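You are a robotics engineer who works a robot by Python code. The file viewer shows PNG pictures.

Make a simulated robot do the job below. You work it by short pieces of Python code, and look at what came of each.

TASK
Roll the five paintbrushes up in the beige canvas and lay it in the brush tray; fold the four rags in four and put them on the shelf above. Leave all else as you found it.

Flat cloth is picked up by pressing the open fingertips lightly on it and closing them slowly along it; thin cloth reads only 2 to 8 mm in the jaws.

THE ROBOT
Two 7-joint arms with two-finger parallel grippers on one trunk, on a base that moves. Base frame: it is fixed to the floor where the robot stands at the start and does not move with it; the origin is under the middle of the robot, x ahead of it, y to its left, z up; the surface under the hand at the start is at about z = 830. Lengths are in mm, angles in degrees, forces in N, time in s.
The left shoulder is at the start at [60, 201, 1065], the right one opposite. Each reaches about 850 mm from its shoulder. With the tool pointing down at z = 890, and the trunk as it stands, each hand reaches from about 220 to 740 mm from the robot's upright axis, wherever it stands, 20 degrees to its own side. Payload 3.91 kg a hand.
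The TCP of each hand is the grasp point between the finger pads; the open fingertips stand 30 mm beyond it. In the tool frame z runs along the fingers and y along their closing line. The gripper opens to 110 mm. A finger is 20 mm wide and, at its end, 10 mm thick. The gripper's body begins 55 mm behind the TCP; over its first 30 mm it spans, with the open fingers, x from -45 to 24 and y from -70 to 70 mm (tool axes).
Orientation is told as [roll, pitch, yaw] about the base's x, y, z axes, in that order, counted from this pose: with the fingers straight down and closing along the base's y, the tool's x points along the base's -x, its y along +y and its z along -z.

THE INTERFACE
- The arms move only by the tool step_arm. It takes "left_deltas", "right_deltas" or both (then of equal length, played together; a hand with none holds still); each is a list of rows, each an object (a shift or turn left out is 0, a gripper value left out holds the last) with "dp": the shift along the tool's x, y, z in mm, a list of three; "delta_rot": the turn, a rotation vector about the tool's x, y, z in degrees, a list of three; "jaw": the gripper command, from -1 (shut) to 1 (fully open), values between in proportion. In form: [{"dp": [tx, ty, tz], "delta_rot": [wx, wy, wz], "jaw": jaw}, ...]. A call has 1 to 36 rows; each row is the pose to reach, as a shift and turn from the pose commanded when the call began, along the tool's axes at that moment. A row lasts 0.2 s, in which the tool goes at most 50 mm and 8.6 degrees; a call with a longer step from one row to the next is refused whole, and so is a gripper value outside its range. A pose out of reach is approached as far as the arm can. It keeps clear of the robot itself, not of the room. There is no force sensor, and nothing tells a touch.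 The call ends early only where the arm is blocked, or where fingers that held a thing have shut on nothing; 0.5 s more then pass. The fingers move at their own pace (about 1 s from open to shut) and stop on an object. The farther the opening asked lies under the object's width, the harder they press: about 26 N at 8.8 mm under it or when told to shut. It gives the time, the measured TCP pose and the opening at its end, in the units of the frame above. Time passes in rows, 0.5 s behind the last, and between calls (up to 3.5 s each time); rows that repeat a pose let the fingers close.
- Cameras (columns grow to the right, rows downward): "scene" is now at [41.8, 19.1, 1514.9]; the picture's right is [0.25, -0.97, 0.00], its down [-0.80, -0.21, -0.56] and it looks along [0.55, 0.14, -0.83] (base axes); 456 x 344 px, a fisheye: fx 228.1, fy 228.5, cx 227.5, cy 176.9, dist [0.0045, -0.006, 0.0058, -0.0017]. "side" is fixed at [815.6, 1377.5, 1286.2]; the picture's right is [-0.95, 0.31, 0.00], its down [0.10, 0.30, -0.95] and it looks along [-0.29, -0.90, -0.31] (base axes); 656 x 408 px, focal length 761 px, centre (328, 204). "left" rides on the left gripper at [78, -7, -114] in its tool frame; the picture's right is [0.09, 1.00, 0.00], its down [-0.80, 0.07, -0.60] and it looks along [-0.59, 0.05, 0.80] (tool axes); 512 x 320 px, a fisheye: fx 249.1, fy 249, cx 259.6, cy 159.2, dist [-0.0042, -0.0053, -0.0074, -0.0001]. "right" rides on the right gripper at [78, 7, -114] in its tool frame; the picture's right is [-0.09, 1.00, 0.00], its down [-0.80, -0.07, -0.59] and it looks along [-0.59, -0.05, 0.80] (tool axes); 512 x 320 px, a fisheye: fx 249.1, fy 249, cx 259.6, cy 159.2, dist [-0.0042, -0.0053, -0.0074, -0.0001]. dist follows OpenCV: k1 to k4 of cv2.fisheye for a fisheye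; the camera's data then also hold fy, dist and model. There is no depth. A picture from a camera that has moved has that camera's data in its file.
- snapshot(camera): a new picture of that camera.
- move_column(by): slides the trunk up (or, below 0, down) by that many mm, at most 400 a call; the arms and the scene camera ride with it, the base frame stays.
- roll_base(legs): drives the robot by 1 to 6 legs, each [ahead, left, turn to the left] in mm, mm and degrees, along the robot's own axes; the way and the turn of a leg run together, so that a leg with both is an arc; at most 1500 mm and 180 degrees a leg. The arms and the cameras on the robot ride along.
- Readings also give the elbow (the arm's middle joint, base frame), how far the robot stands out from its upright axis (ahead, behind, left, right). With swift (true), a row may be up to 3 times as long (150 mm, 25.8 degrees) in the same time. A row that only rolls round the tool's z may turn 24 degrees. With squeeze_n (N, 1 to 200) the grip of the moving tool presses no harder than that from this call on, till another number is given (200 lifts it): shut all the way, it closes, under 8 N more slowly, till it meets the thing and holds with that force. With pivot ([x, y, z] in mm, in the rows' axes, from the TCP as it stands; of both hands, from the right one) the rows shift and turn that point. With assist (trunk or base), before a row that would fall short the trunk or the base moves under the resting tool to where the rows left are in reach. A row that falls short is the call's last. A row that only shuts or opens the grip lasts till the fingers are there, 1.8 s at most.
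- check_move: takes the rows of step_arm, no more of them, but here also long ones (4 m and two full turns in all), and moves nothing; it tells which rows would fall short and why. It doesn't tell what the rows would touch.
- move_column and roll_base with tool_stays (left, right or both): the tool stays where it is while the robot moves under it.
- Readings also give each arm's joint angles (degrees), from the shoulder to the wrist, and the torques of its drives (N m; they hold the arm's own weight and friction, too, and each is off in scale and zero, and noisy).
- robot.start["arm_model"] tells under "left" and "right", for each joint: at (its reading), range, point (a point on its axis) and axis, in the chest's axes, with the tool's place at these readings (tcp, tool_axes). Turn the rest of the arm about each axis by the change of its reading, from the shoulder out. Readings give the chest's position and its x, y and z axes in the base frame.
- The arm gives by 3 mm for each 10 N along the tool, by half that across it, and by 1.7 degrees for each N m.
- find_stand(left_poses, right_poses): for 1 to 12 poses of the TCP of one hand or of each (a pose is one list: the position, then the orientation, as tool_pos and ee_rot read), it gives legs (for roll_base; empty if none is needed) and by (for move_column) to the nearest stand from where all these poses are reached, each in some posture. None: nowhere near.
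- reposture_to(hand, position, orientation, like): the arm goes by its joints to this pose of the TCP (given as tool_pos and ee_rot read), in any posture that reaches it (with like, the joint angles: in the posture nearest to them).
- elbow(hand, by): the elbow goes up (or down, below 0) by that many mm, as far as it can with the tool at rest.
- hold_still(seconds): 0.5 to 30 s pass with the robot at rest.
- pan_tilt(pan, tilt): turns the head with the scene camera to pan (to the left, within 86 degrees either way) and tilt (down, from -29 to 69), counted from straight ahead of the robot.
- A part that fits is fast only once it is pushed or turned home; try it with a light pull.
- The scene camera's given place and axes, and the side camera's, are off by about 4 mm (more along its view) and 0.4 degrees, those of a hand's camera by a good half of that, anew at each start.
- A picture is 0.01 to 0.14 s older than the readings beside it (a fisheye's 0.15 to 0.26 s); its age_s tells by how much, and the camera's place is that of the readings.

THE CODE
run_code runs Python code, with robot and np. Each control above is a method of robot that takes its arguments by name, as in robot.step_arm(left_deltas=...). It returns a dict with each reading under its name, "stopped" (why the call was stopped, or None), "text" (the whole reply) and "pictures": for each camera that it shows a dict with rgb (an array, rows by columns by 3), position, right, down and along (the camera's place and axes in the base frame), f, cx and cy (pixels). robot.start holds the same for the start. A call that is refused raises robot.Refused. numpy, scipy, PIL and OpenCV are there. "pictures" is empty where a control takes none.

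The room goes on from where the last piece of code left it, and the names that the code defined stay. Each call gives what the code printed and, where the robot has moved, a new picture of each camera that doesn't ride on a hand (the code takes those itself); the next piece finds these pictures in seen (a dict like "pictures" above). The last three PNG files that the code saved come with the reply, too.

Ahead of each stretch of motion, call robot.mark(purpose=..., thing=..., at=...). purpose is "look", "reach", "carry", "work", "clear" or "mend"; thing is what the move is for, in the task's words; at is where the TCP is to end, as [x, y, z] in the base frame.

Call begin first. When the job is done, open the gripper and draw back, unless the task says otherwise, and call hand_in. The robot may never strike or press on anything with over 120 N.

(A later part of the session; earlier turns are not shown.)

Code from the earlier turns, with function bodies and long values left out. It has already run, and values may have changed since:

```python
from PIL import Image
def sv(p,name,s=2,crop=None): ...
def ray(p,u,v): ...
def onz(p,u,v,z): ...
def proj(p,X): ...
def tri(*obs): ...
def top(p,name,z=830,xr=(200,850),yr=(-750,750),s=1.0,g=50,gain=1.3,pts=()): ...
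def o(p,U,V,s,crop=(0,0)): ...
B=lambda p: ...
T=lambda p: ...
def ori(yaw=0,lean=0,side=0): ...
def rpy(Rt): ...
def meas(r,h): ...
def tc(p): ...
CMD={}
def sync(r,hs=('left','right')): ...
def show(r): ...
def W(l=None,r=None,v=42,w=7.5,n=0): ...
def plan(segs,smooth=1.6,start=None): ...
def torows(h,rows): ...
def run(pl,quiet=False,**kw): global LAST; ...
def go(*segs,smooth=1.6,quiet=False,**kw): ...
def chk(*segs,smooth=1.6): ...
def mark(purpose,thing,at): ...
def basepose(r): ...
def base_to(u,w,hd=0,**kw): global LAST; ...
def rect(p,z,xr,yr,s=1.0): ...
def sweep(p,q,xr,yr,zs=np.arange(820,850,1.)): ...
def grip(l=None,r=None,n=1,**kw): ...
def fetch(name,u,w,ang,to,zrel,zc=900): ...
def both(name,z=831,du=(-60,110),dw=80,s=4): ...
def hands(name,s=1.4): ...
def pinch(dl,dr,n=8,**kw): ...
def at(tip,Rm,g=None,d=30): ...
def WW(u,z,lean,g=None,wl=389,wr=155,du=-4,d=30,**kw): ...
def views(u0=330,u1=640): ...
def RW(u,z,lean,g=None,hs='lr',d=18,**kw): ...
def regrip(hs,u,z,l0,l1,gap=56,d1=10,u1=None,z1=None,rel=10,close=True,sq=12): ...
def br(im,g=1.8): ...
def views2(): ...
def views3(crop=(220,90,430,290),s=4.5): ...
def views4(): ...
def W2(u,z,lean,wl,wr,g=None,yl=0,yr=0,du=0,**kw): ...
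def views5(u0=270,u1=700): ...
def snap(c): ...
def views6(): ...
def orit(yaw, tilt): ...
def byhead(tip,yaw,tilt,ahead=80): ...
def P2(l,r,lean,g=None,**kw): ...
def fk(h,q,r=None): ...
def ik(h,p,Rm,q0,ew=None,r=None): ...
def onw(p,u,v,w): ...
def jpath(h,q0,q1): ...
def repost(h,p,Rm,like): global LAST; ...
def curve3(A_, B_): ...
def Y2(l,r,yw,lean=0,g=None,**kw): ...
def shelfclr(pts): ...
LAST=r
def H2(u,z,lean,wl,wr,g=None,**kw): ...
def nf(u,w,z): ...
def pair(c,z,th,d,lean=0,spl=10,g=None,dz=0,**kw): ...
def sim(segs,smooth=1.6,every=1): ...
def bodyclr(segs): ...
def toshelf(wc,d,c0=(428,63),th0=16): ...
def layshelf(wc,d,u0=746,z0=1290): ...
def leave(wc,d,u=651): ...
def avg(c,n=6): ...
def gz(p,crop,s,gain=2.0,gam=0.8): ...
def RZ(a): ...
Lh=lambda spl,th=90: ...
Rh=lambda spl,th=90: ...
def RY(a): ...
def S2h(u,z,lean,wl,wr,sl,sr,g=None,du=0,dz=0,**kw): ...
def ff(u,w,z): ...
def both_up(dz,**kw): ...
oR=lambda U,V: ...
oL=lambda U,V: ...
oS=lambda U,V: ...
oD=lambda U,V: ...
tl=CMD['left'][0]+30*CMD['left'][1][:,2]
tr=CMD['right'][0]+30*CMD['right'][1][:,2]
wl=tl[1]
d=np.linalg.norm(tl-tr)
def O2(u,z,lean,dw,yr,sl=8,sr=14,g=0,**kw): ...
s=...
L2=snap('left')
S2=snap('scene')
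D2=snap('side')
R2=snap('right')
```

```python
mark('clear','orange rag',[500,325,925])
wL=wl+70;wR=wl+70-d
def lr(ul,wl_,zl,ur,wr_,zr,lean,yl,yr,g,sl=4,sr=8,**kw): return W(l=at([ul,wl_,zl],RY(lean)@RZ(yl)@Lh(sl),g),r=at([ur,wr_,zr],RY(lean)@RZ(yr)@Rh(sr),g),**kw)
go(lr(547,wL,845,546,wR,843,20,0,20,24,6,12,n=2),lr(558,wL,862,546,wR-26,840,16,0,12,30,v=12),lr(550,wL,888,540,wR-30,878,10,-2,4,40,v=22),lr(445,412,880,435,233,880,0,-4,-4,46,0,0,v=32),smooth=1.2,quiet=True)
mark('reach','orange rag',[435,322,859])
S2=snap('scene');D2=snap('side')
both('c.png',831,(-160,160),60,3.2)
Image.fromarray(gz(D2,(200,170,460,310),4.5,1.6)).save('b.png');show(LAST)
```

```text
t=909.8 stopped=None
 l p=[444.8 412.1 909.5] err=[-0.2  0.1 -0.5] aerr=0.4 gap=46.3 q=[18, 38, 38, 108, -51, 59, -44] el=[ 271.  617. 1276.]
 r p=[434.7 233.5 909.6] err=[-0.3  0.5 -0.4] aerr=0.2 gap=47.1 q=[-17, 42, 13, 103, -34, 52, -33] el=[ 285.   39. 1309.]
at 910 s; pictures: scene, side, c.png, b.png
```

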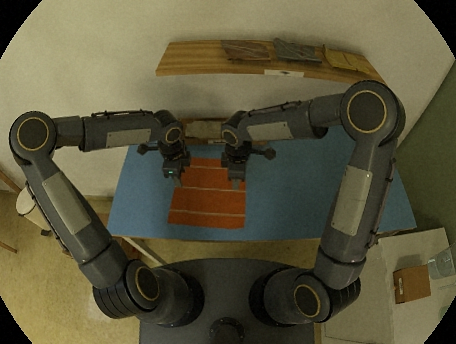

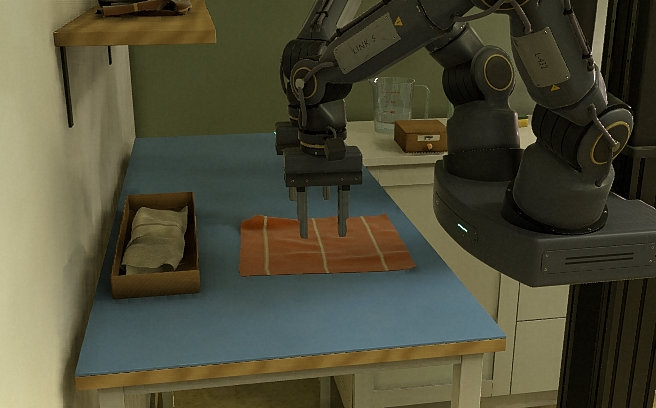

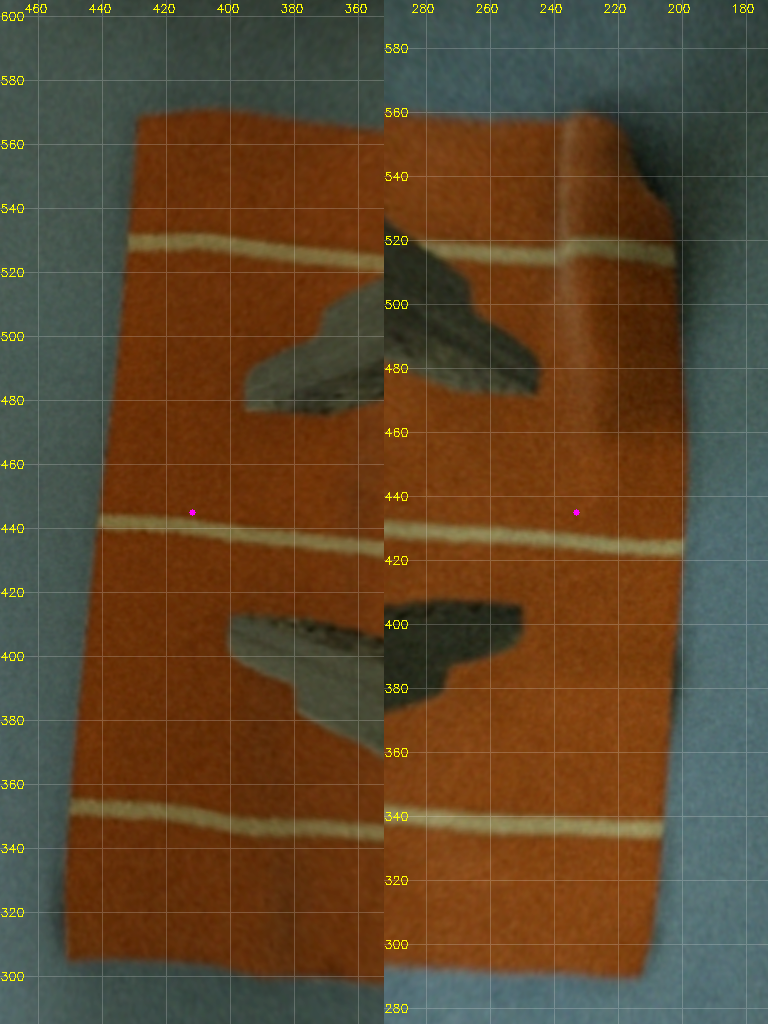

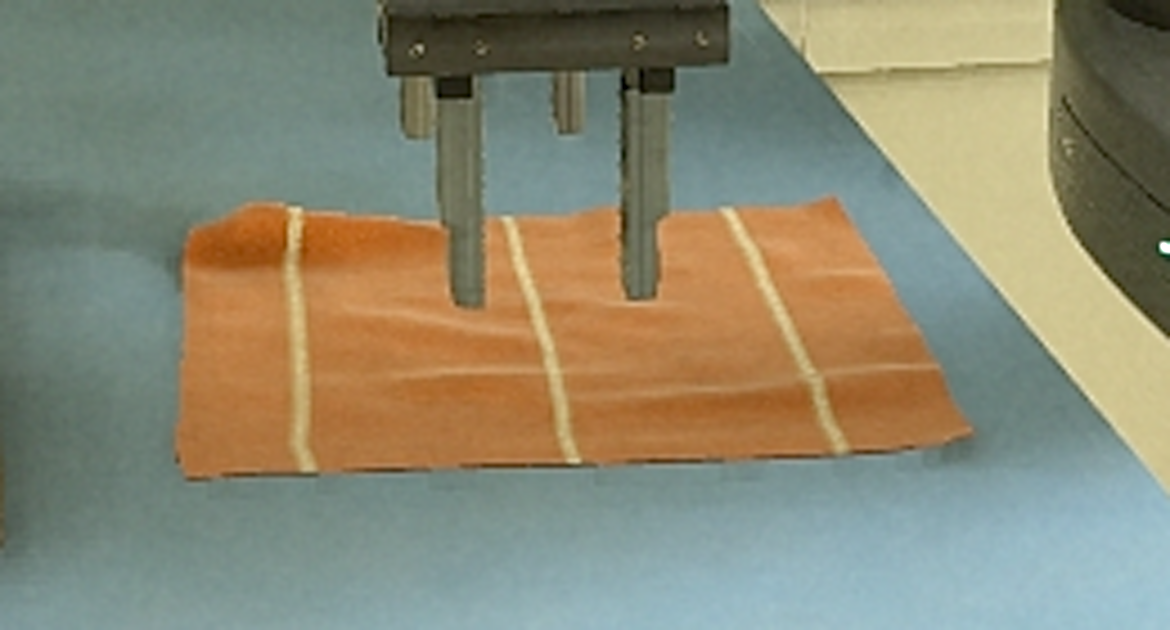

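```python
print(CMD)
p=avg('scene',3)
top(p,'t1.png',830,(250,620),(130,520),2.2,50)
```

```text
{'left': [array([445., 412., 910.]), array([[ 6.97564737e-02,  9.97564050e-01, -3.15383893e-17],
       [ 9.97564050e-01, -6.97564737e-02, -6.87664092e-18],
       [-9.05989659e-18, -3.09818732e-17, -1.00000000e+00]]), 46.0], 'right': [array([435., 233., 910.]), array([[-6.97564737e-02, -9.97564050e-01,  8.77968557e-18],
       [-9.97564050e-01,  6.97564737e-02, -2.97637715e-17],
       [ 2.90788285e-17, -1.08345144e-17, -1.00000000e+00]]), 46.0]}
at 910 s; pictures: t1.png
```

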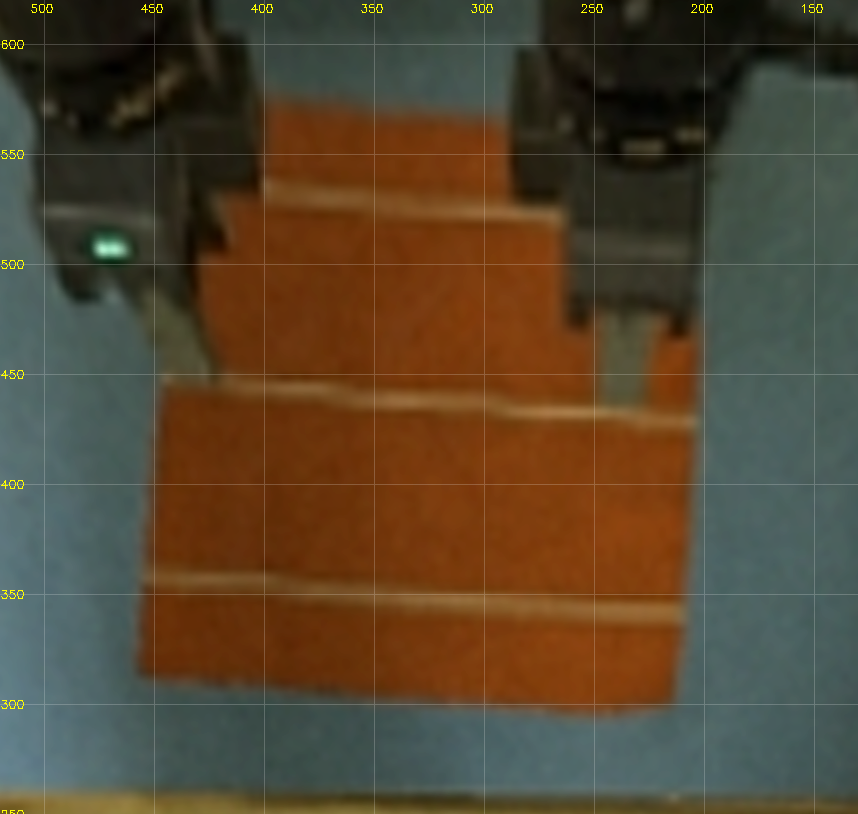

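```python
mark('reach','orange rag',[437,411,859])
go(W(l=([437,411,859.3],ori(-94),46),r=([423,229,859.3],ori(86),46),v=14),smooth=1.0)
pinch([0,-3,0],[0,3,0],n=6)
```

```text
t=911.4 stopped=None
 l p=[436.6 410.3 861.3] err=[-0.4 -0.7  2. ] aerr=0.2 gap=46.3 q=[17, 44, 34, 111, -59, 53, -38] el=[ 294.  614. 1255.]
 r p=[423.3 229.7 861.4] err=[0.3 0.7 2.1] aerr=0.3 gap=44.2 q=[-18, 46, 10, 106, -38, 43, -30] el=[ 304.   52. 1295.]
t=914.8 stopped=None
 l p=[436.9 408.6 861.3] err=[-0.1  0.6  2. ] aerr=0.3 gap=2.1 q=[17, 44, 35, 111, -59, 53, -38] el=[ 294.  614. 1255.]
 r p=[423.  231.9 861.4] err=[-0.  -0.1  2.1] aerr=0.2 gap=2.3 q=[-18, 47, 10, 106, -38, 43, -29] el=[ 304.   53. 1294.]
at 915 s; pictures: scene, side
```

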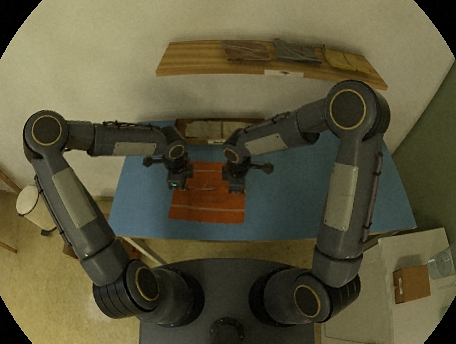

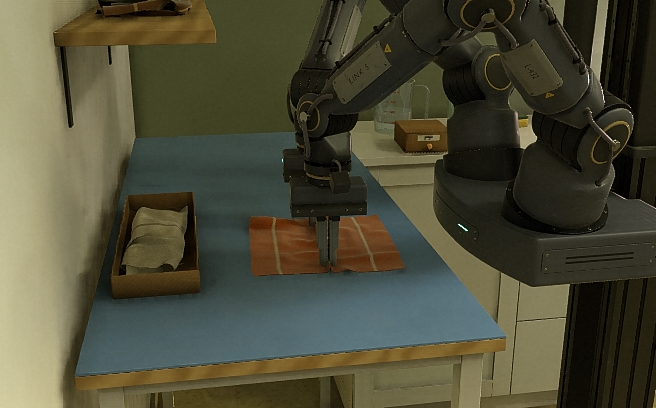

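```python
wl,wr=378,202
s=[W(l=at([436,407,850],ori(-94),0),r=at([423,231,850],ori(86),0),v=10),W(l=at([410,392,955],ori(-92),0),r=at([403,216,955],ori(88),0),v=28),H2(355,975,0,wl,wr,g=0,v=25)]
print(chk(*s) if True else '')
mark('work','orange rag',[355,290,1005])
go(*s)
p=avg('side',2);sv(gz(p,(230,100,480,330),3,1.3),'t1.png')
```

```text
10 rows: every row is in reach
None
t=917.4 stopped=None
 l p=[ 354.6  378.2 1005. ] err=[-0.4  0.2 -0. ] aerr=0.2 gap=2.1 q=[15, 19, 48, 118, -34, 65, -38] el=[ 178.  602. 1340.]
 r p=[ 354.8  202.  1004.9] err=[-0.2  0.  -0.1] aerr=0.2 gap=2.3 q=[-17, 20, 19, 114, -26, 61, -39] el=[ 183.  -14. 1360.]
at 918 s; pictures: scene, side, t1.png
```

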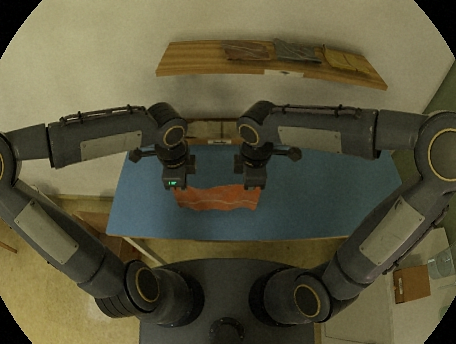

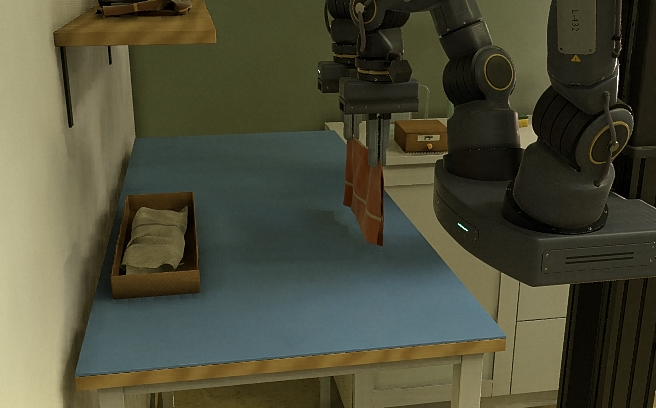

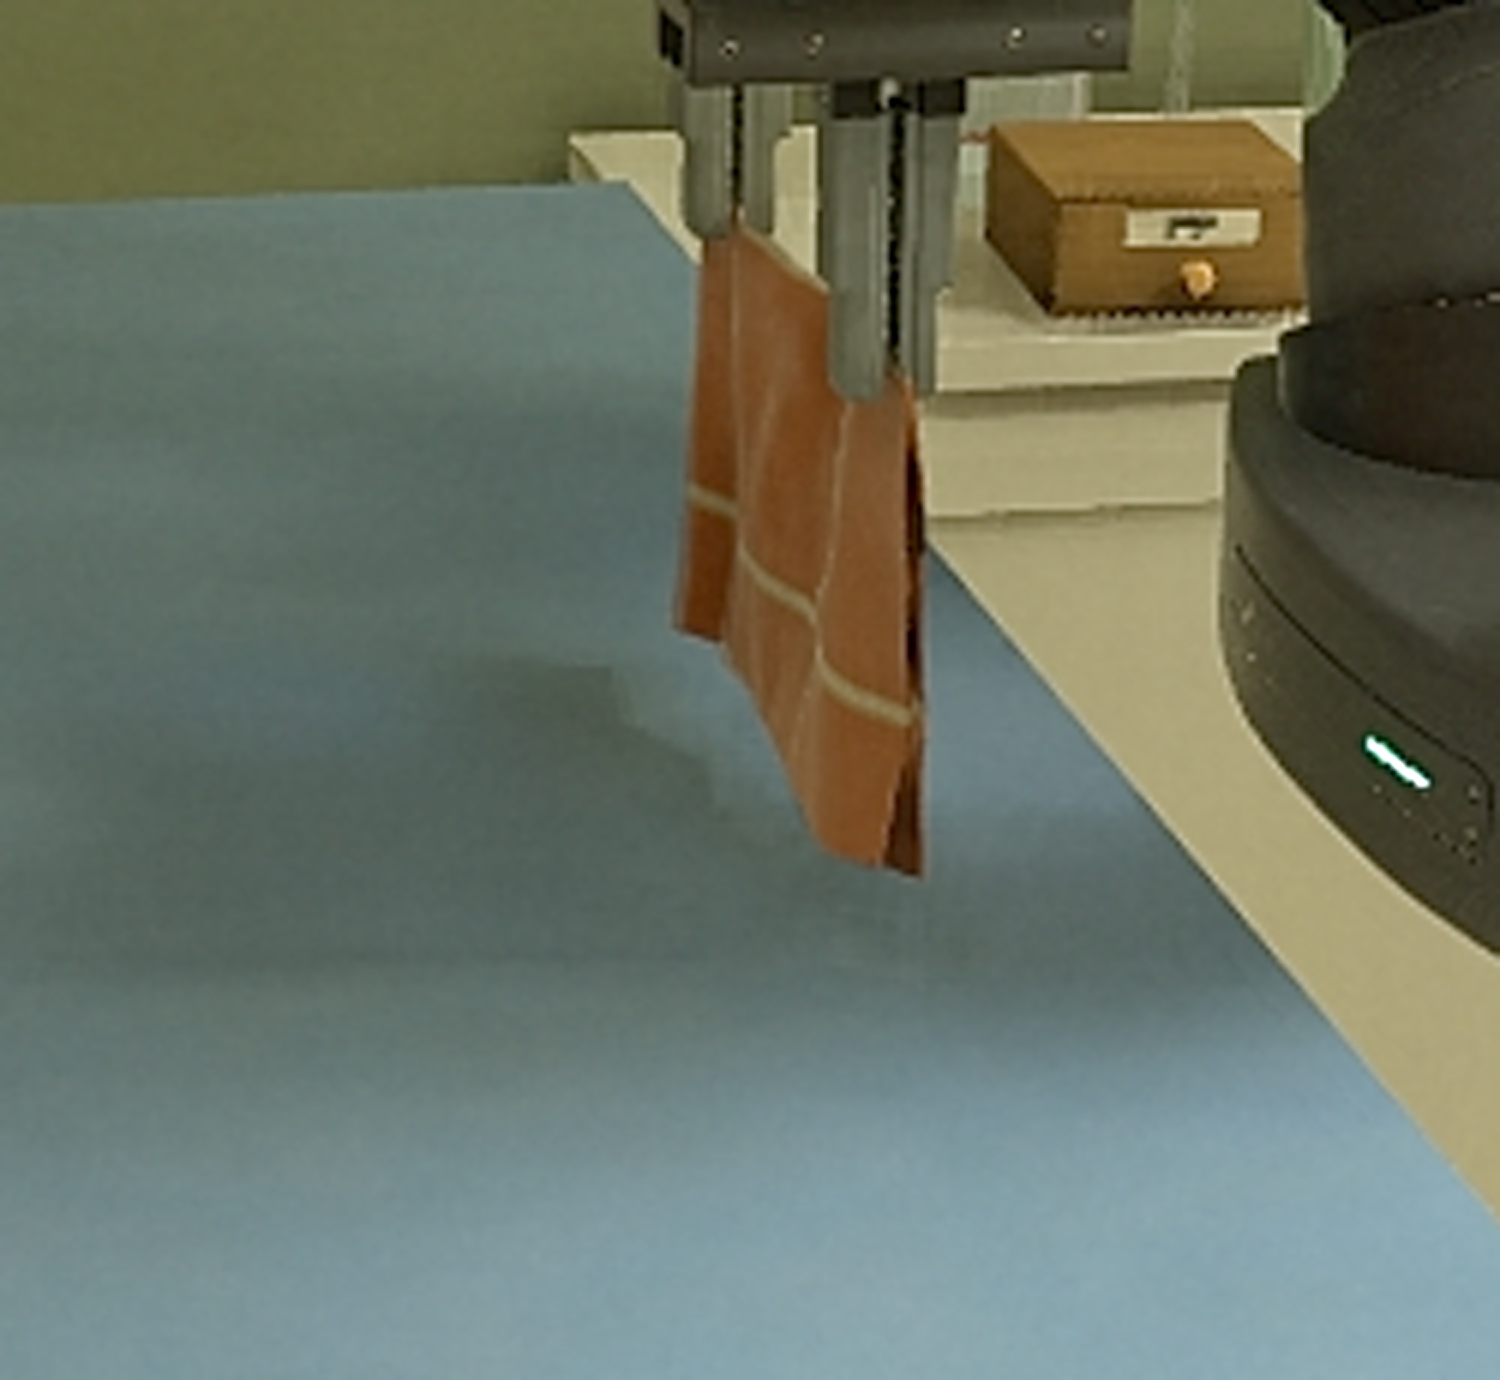

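```python
mark('work','orange rag',[503,290,868])
go(H2(380,950,3,wl,wr,0,v=20),H2(460,868,20,wl,wr,0,v=25),H2(491,841,25,wl,wr,0,v=18))
mark('clear','orange rag',[513,290,917])
go(H2(493,843,25,wl,wr,g=18,n=2),H2(506,860,22,wl,wr,g=24,v=14),H2(506,888,14,wl,wr,g=34,v=25))
p=avg('side',2);sv(gz(p,(210,150,440,320),3,1.3),'t1.png')
p=avg('scene',3)
top(p,'t2.png',832,(300,580),(130,460),2.5,50)
```

```text
t=921.0 stopped=None
 l p=[503.4 378.  868.3] err=[-0.3 -0.   0.1] aerr=0.3 gap=2.1 q=[10, 63, 34, 73, -40, 86, -53] el=[ 368.  564. 1178.]
 r p=[503.1 202.6 869.2] err=[-0.6  0.6  1. ] aerr=0.2 gap=2.3 q=[-7, 62, 14, 69, -23, 81, -59] el=[ 368.   42. 1211.]
t=923.5 stopped=None
 l p=[512.9 377.3 917. ] err=[-0.3 -0.7 -0.1] aerr=0.3 gap=34.6 q=[10, 54, 37, 79, -43, 81, -50] el=[ 341.  576. 1220.]
 r p=[512.9 202.5 917.2] err=[-0.3  0.5  0.1] aerr=0.2 gap=34.3 q=[-10, 53, 14, 76, -26, 75, -56] el=[ 336.   34. 1257.]
at 924 s; pictures: scene, side, t1.png, t2.png
```

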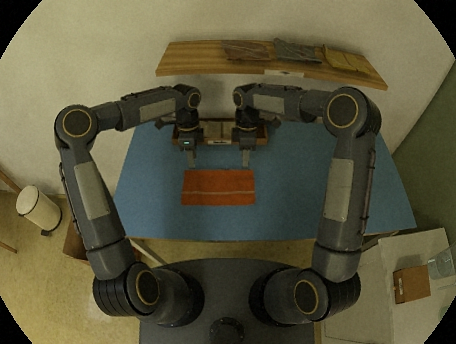

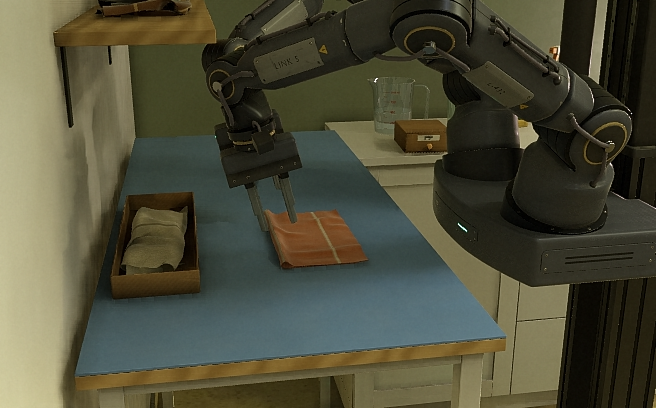

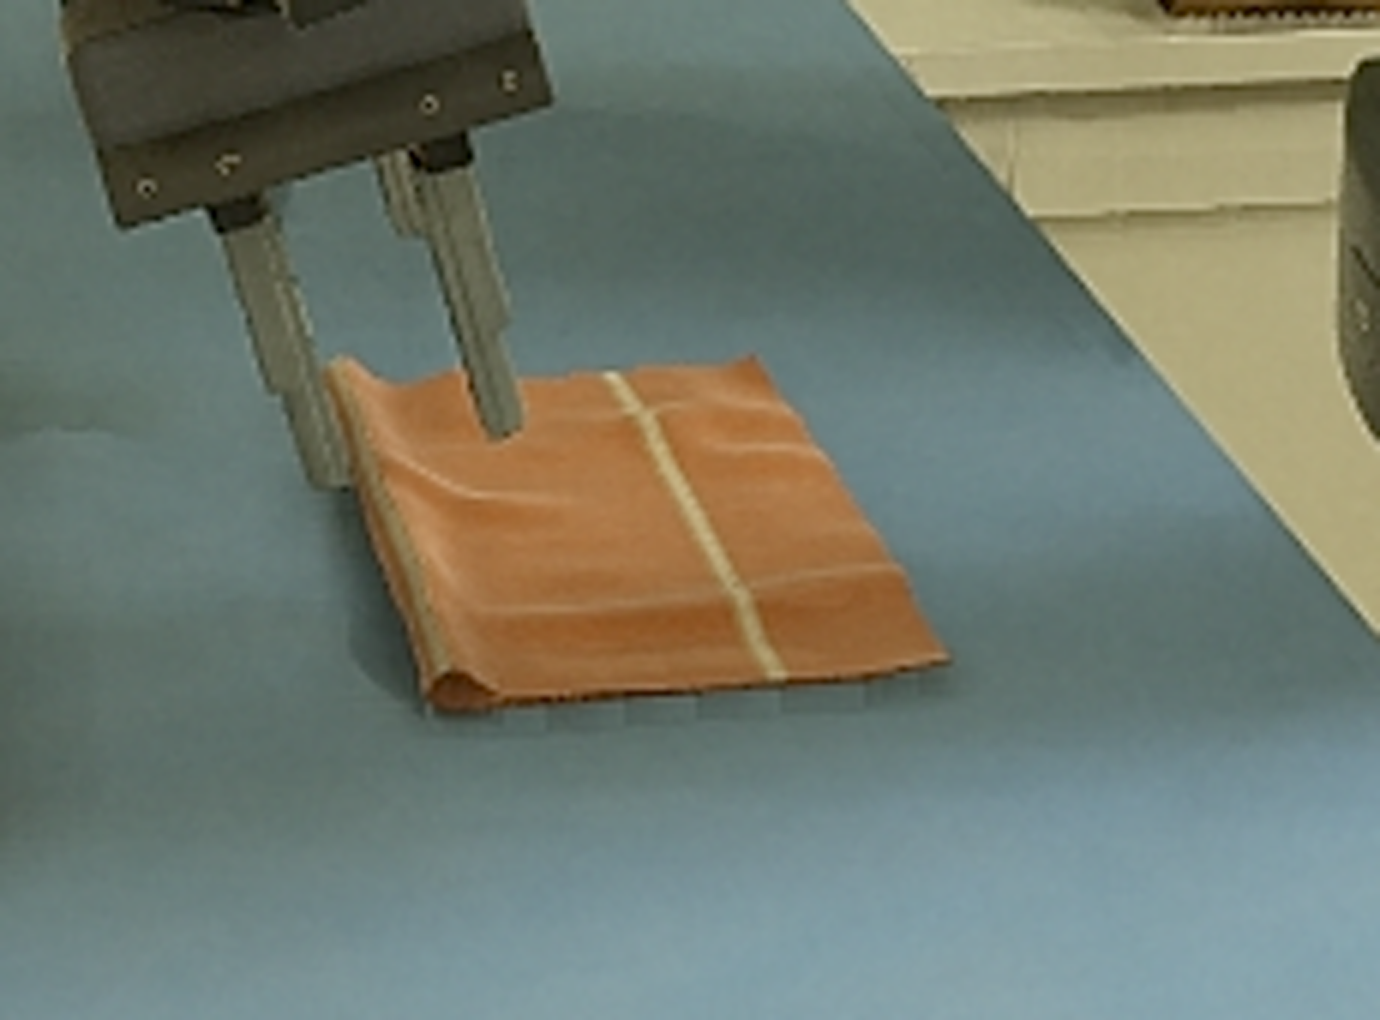

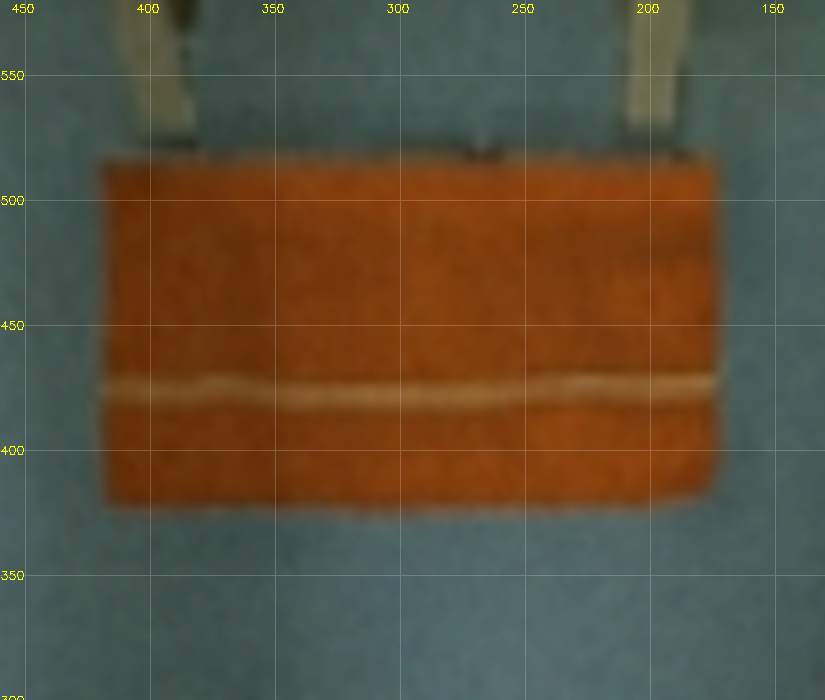

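```python
pl=avg('left',2);pr=avg('right',2)
top(pl,'t1.png',833,(340,550),(130,460),2.8,20)
top(pr,'t2.png',833,(340,550),(130,460),2.8,20)
```

```text
at 924 s; pictures: t1.png, t2.png
```

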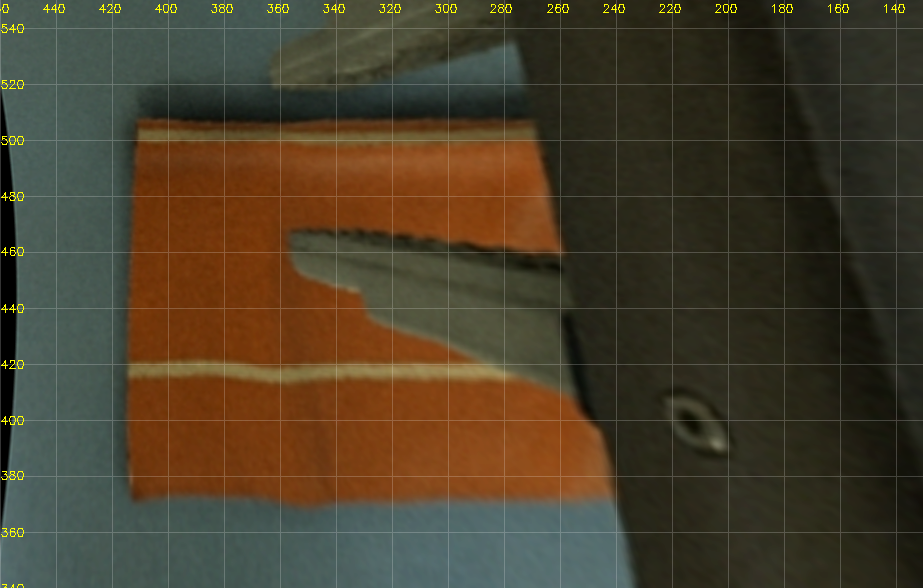

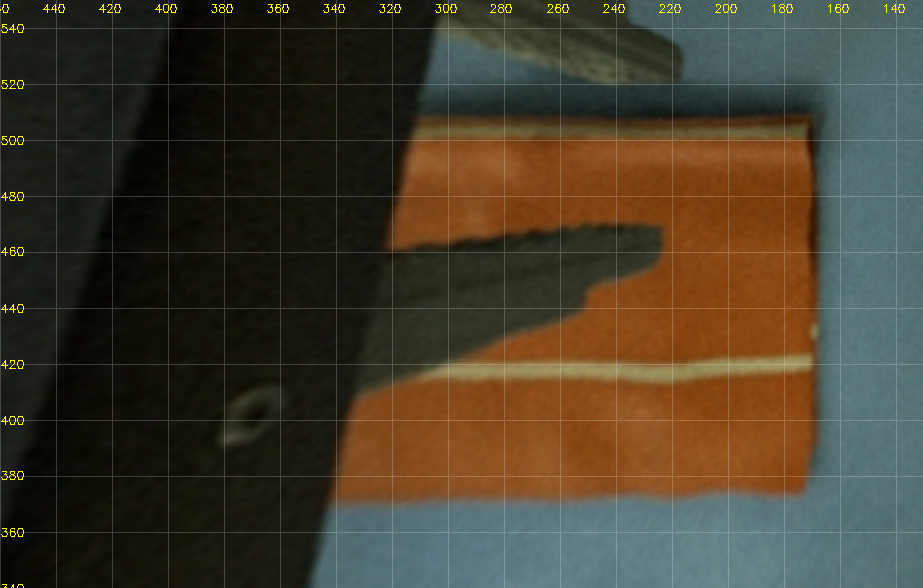

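```python
wc=291
s=[W(l=at([510,wc+63,895],ori(-128,9),50),r=at([440,wc-84,895],ori(48,2),50)),W(l=at([502,wc+18,880],ori(-165,10),56),r=at([398,wc-22,880],ori(14,-9),56)),pair((445,wc),855,0,102,g=56)]
chk(*s)
sim(s,3)
```

```text
15 rows: every row is in reach
 0 | l tcp[513, 377, 917] q=[10, 54, 37, 79, -43, 81, -51] e=0 el=[344, 575, 1219] sh=67 | r tcp[511, 202, 917] q=[-10, 53, 14, 76, -25, 74, -55] e=0 el=[337, 33, 1257] sh=68
 1 | l tcp[513, 375, 918] q=[10, 55, 38, 79, -44, 81, -54] e=0 el=[344, 575, 1218] sh=66 | r tcp[505, 203, 918] q=[-10, 51, 13, 79, -25, 72, -51] e=0 el=[332, 32, 1264] sh=72
 2 | l tcp[514, 372, 919] q=[10, 55, 39, 79, -45, 81, -58] e=0 el=[344, 575, 1217] sh=66 | r tcp[495, 203, 919] q=[-11, 49, 12, 83, -24, 69, -44] e=0 el=[322, 32, 1275] sh=81
 3 | l tcp[514, 368, 920] q=[10, 55, 40, 80, -46, 81, -63] e=0 el=[345, 575, 1216] sh=66 | r tcp[483, 204, 920] q=[-13, 46, 10, 87, -24, 65, -36] e=0 el=[310, 32, 1288] sh=95
 4 | l tcp[514, 364, 922] q=[10, 55, 41, 80, -47, 81, -68] e=0 el=[345, 576, 1215] sh=66 | r tcp[471, 205, 922] q=[-15, 44, 8, 92, -24, 61, -28] e=0 el=[298, 34, 1300] sh=110
 5 | l tcp[514, 360, 923] q=[10, 55, 42, 81, -49, 81, -74] e=0 el=[346, 576, 1214] sh=67 | r tcp[459, 206, 923] q=[-17, 41, 6, 96, -24, 57, -20] e=0 el=[285, 37, 1311] sh=127
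 6 | l tcp[514, 355, 923] q=[10, 56, 44, 81, -50, 81, -79] e=0 el=[347, 576, 1212] sh=68 | r tcp[447, 209, 923] q=[-20, 40, 4, 100, -24, 54, -11] e=0 el=[274, 42, 1320] sh=145
 7 | l tcp[514, 348, 922] q=[10, 57, 45, 81, -51, 81, -85] e=0 el=[350, 575, 1208] sh=69 | r tcp[436, 216, 922] q=[-24, 38, 1, 103, -24, 50, -2] e=0 el=[264, 50, 1328] sh=162
 8 | l tcp[512, 340, 920] q=[10, 58, 46, 81, -52, 81, -91] e=0 el=[354, 573, 1203] sh=72 | r tcp[426, 226, 920] q=[-28, 38, -1, 106, -24, 47, 8] e=0 el=[256, 61, 1334] sh=180
 9 | l tcp[511, 331, 917] q=[9, 59, 47, 81, -53, 81, -97] e=0 el=[358, 569, 1197] sh=75 | r tcp[417, 239, 917] q=[-32, 38, -4, 108, -24, 43, 17] e=0 el=[247, 75, 1338] sh=198
10 | l tcp[509, 322, 914] q=[9, 60, 48, 80, -54, 82, -103] e=0 el=[363, 565, 1191] sh=77 | r tcp[407, 251, 914] q=[-38, 38, -7, 110, -25, 40, 28] e=0 el=[238, 91, 1343] sh=215
11 | l tcp[508, 313, 909] q=[8, 62, 49, 80, -55, 82, -109] e=0 el=[367, 560, 1184] sh=82 | r tcp[399, 263, 909] q=[-43, 39, -10, 112, -25, 37, 37] e=0 el=[230, 109, 1345] sh=231
12 | l tcp[505, 304, 901] q=[8, 64, 49, 80, -56, 82, -114] e=0 el=[372, 556, 1177] sh=90 | r tcp[393, 275, 901] q=[-47, 42, -13, 112, -24, 34, 46] e=0 el=[225, 129, 1344] sh=243
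13 | l tcp[503, 297, 893] q=[8, 65, 50, 80, -57, 82, -119] e=0 el=[376, 552, 1169] sh=97 | r tcp[390, 284, 893] q=[-50, 44, -15, 112, -22, 32, 52] e=0 el=[222, 145, 1341] sh=251
14 | l tcp[502, 293, 887] q=[8, 66, 50, 80, -58, 81, -122] e=0 el=[378, 550, 1165] sh=103 | r tcp[389, 289, 887] q=[-51, 45, -16, 112, -21, 31, 56] e=0 el=[222, 155, 1338] sh=255
15 | l tcp[501, 291, 885] q=[8, 66, 50, 80, -58, 81, -123] e=0 el=[379, 549, 1163] sh=105 | r tcp[389, 291, 885] q=[-52, 46, -16, 112, -21, 30, 57] e=0 el=[222, 159, 1337] sh=257
at 924 s; pictures: scene, side
```

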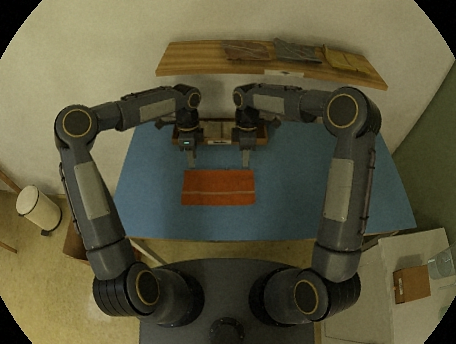

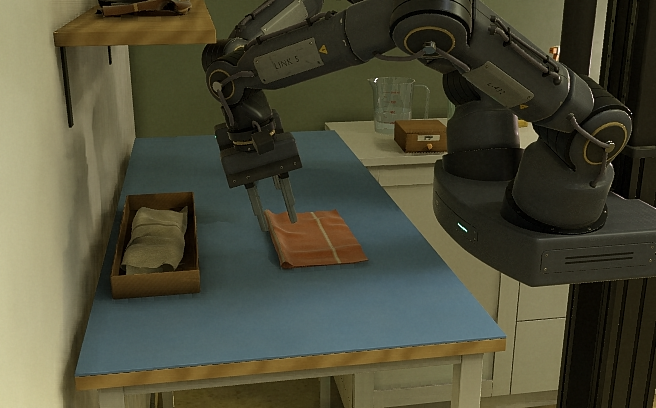

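```python
mark('reach','orange rag',[445,291,862])
go(*s)
pl=avg('left',2);pr=avg('right',2)
top(pl,'t1.png',833,(340,550),(130,460),2.8,20,pts=[(496,291,833)])
top(pr,'t2.png',833,(340,550),(130,460),2.8,20,pts=[(394,291,833)])
```

```text
t=926.9 stopped=None
 l p=[501.1 291.1 884.6] err=[-0.2  0.1  0.1] aerr=0.2 gap=55.6 q=[8, 66, 50, 80, -58, 81, -123] el=[ 378.  550. 1163.]
 r p=[388.3 291.2 884.9] err=[-0.5  0.2  0.4] aerr=0.2 gap=55.4 q=[-50, 45, -14, 112, -24, 31, 60] el=[ 224.  152. 1338.]
at 927 s; pictures: scene, side, t1.png, t2.png
```

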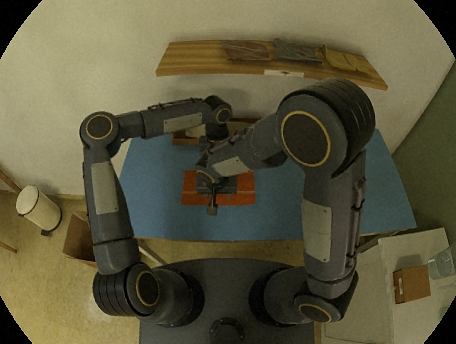

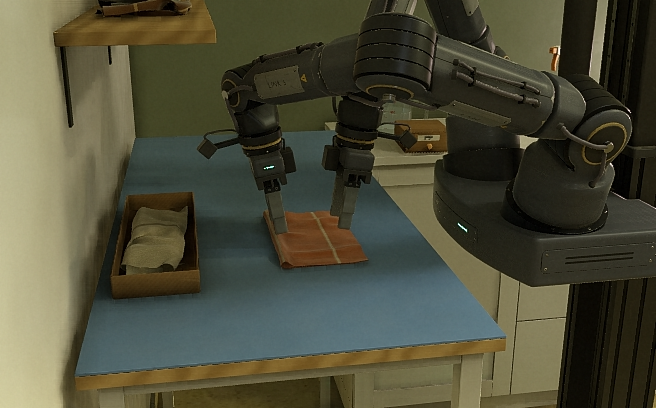

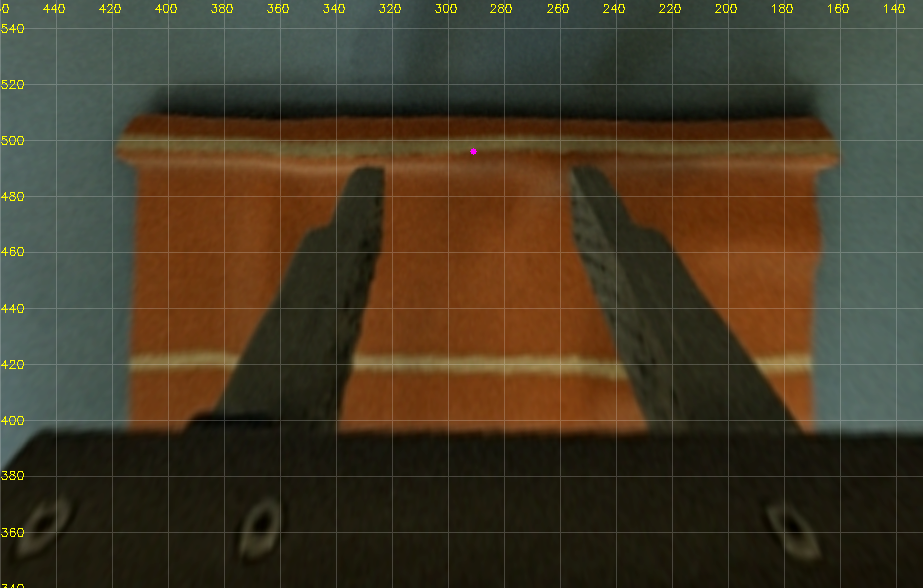

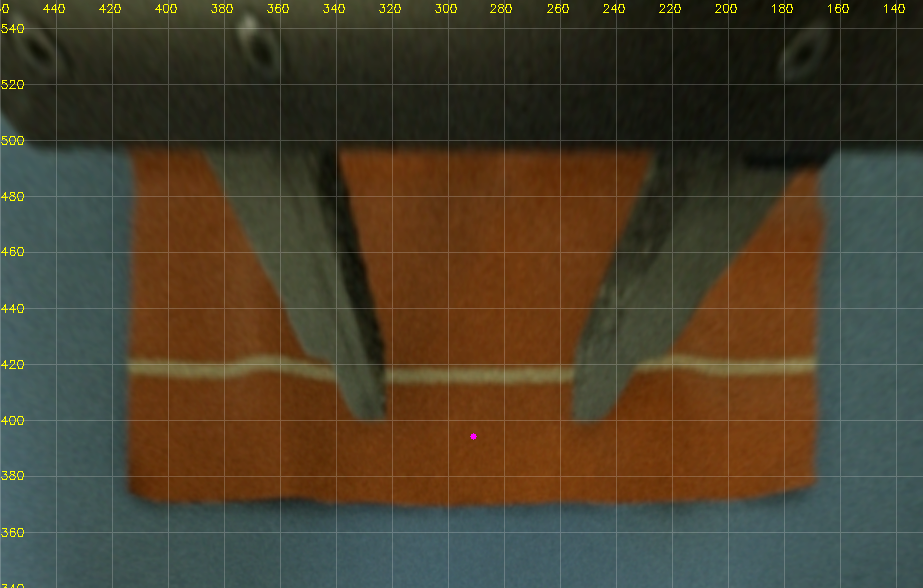

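```python
c=(444.5,290.5);th=0;d=101
mark('reach','orange rag',[444.5,290.5,862])
go(pair(c,832,th,d,g=58,v=14),smooth=1.0)
pinch([-1,0,0],[1,0,0],n=7)
```

```text
t=928.4 stopped=None
 l p=[499.9 290.3 862.8] err=[-0.3 -0.2  1.3] aerr=0.2 gap=57.5 q=[8, 68, 49, 81, -60, 79, -122] el=[ 382.  548. 1153.]
 r p=[388.4 290.9 862.9] err=[-0.3  0.4  1.4] aerr=0.2 gap=54.3 q=[-50, 48, -14, 112, -25, 27, 60] el=[ 233.  167. 1327.]
t=937.1 stopped=None
 l p=[499.8 290.3 862.8] err=[ 0.5 -0.2  1.3] aerr=0.2 gap=3.6 q=[8, 68, 49, 81, -60, 79, -123] el=[ 382.  549. 1153.]
 r p=[390.  291.8 863.4] err=[0.3 1.3 1.9] aerr=0.3 gap=4.2 q=[-50, 48, -14, 112, -25, 27, 60] el=[ 235.  166. 1327.]
at 937 s; pictures: scene, side
```

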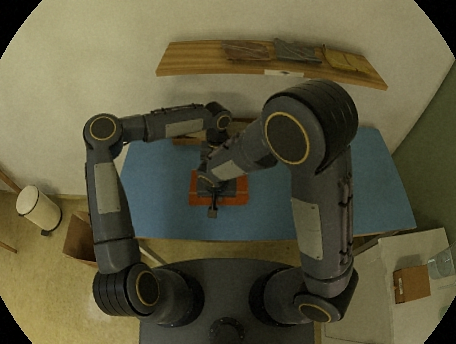

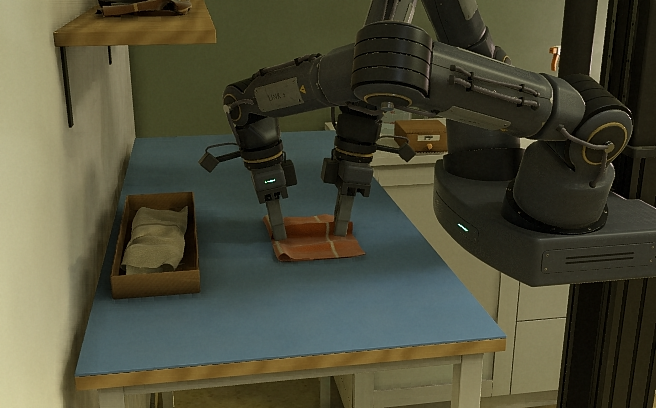

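```python
d=99
mark('work','orange rag',[444.5,290.5,912])
go(pair(c,834.6,0,d,g=0,n=2),pair(c,835.5,0,d,g=0,n=2),pair(c,841,0,d,g=0,v=4),pair(c,882,3,d,g=0,v=14),smooth=1.0)
p=avg('side',2);sv(gz(p,(230,150,420,300),3,1.3),'t1.png')
pl=avg('left',2);pr=avg('right',2)
sv(np.vstack([gz(pl,(0,0,512,320),1,1.5),gz(pr,(0,0,512,320),1,1.5)]),'t2.png')
```

```text
t=939.7 stopped=None
 l p=[498.6 293.7 911.8] err=[-0.5  0.3  0.3] aerr=0.1 gap=3.6 q=[7, 63, 51, 81, -55, 83, -121] el=[ 369.  553. 1181.]
 r p=[389.8 288.2 911.9] err=[-0.1  0.5  0.4] aerr=0.2 gap=4.2 q=[-49, 41, -12, 112, -24, 35, 55] el=[ 215.  130. 1348.]
at 940 s; pictures: scene, side, t1.png, t2.png
```

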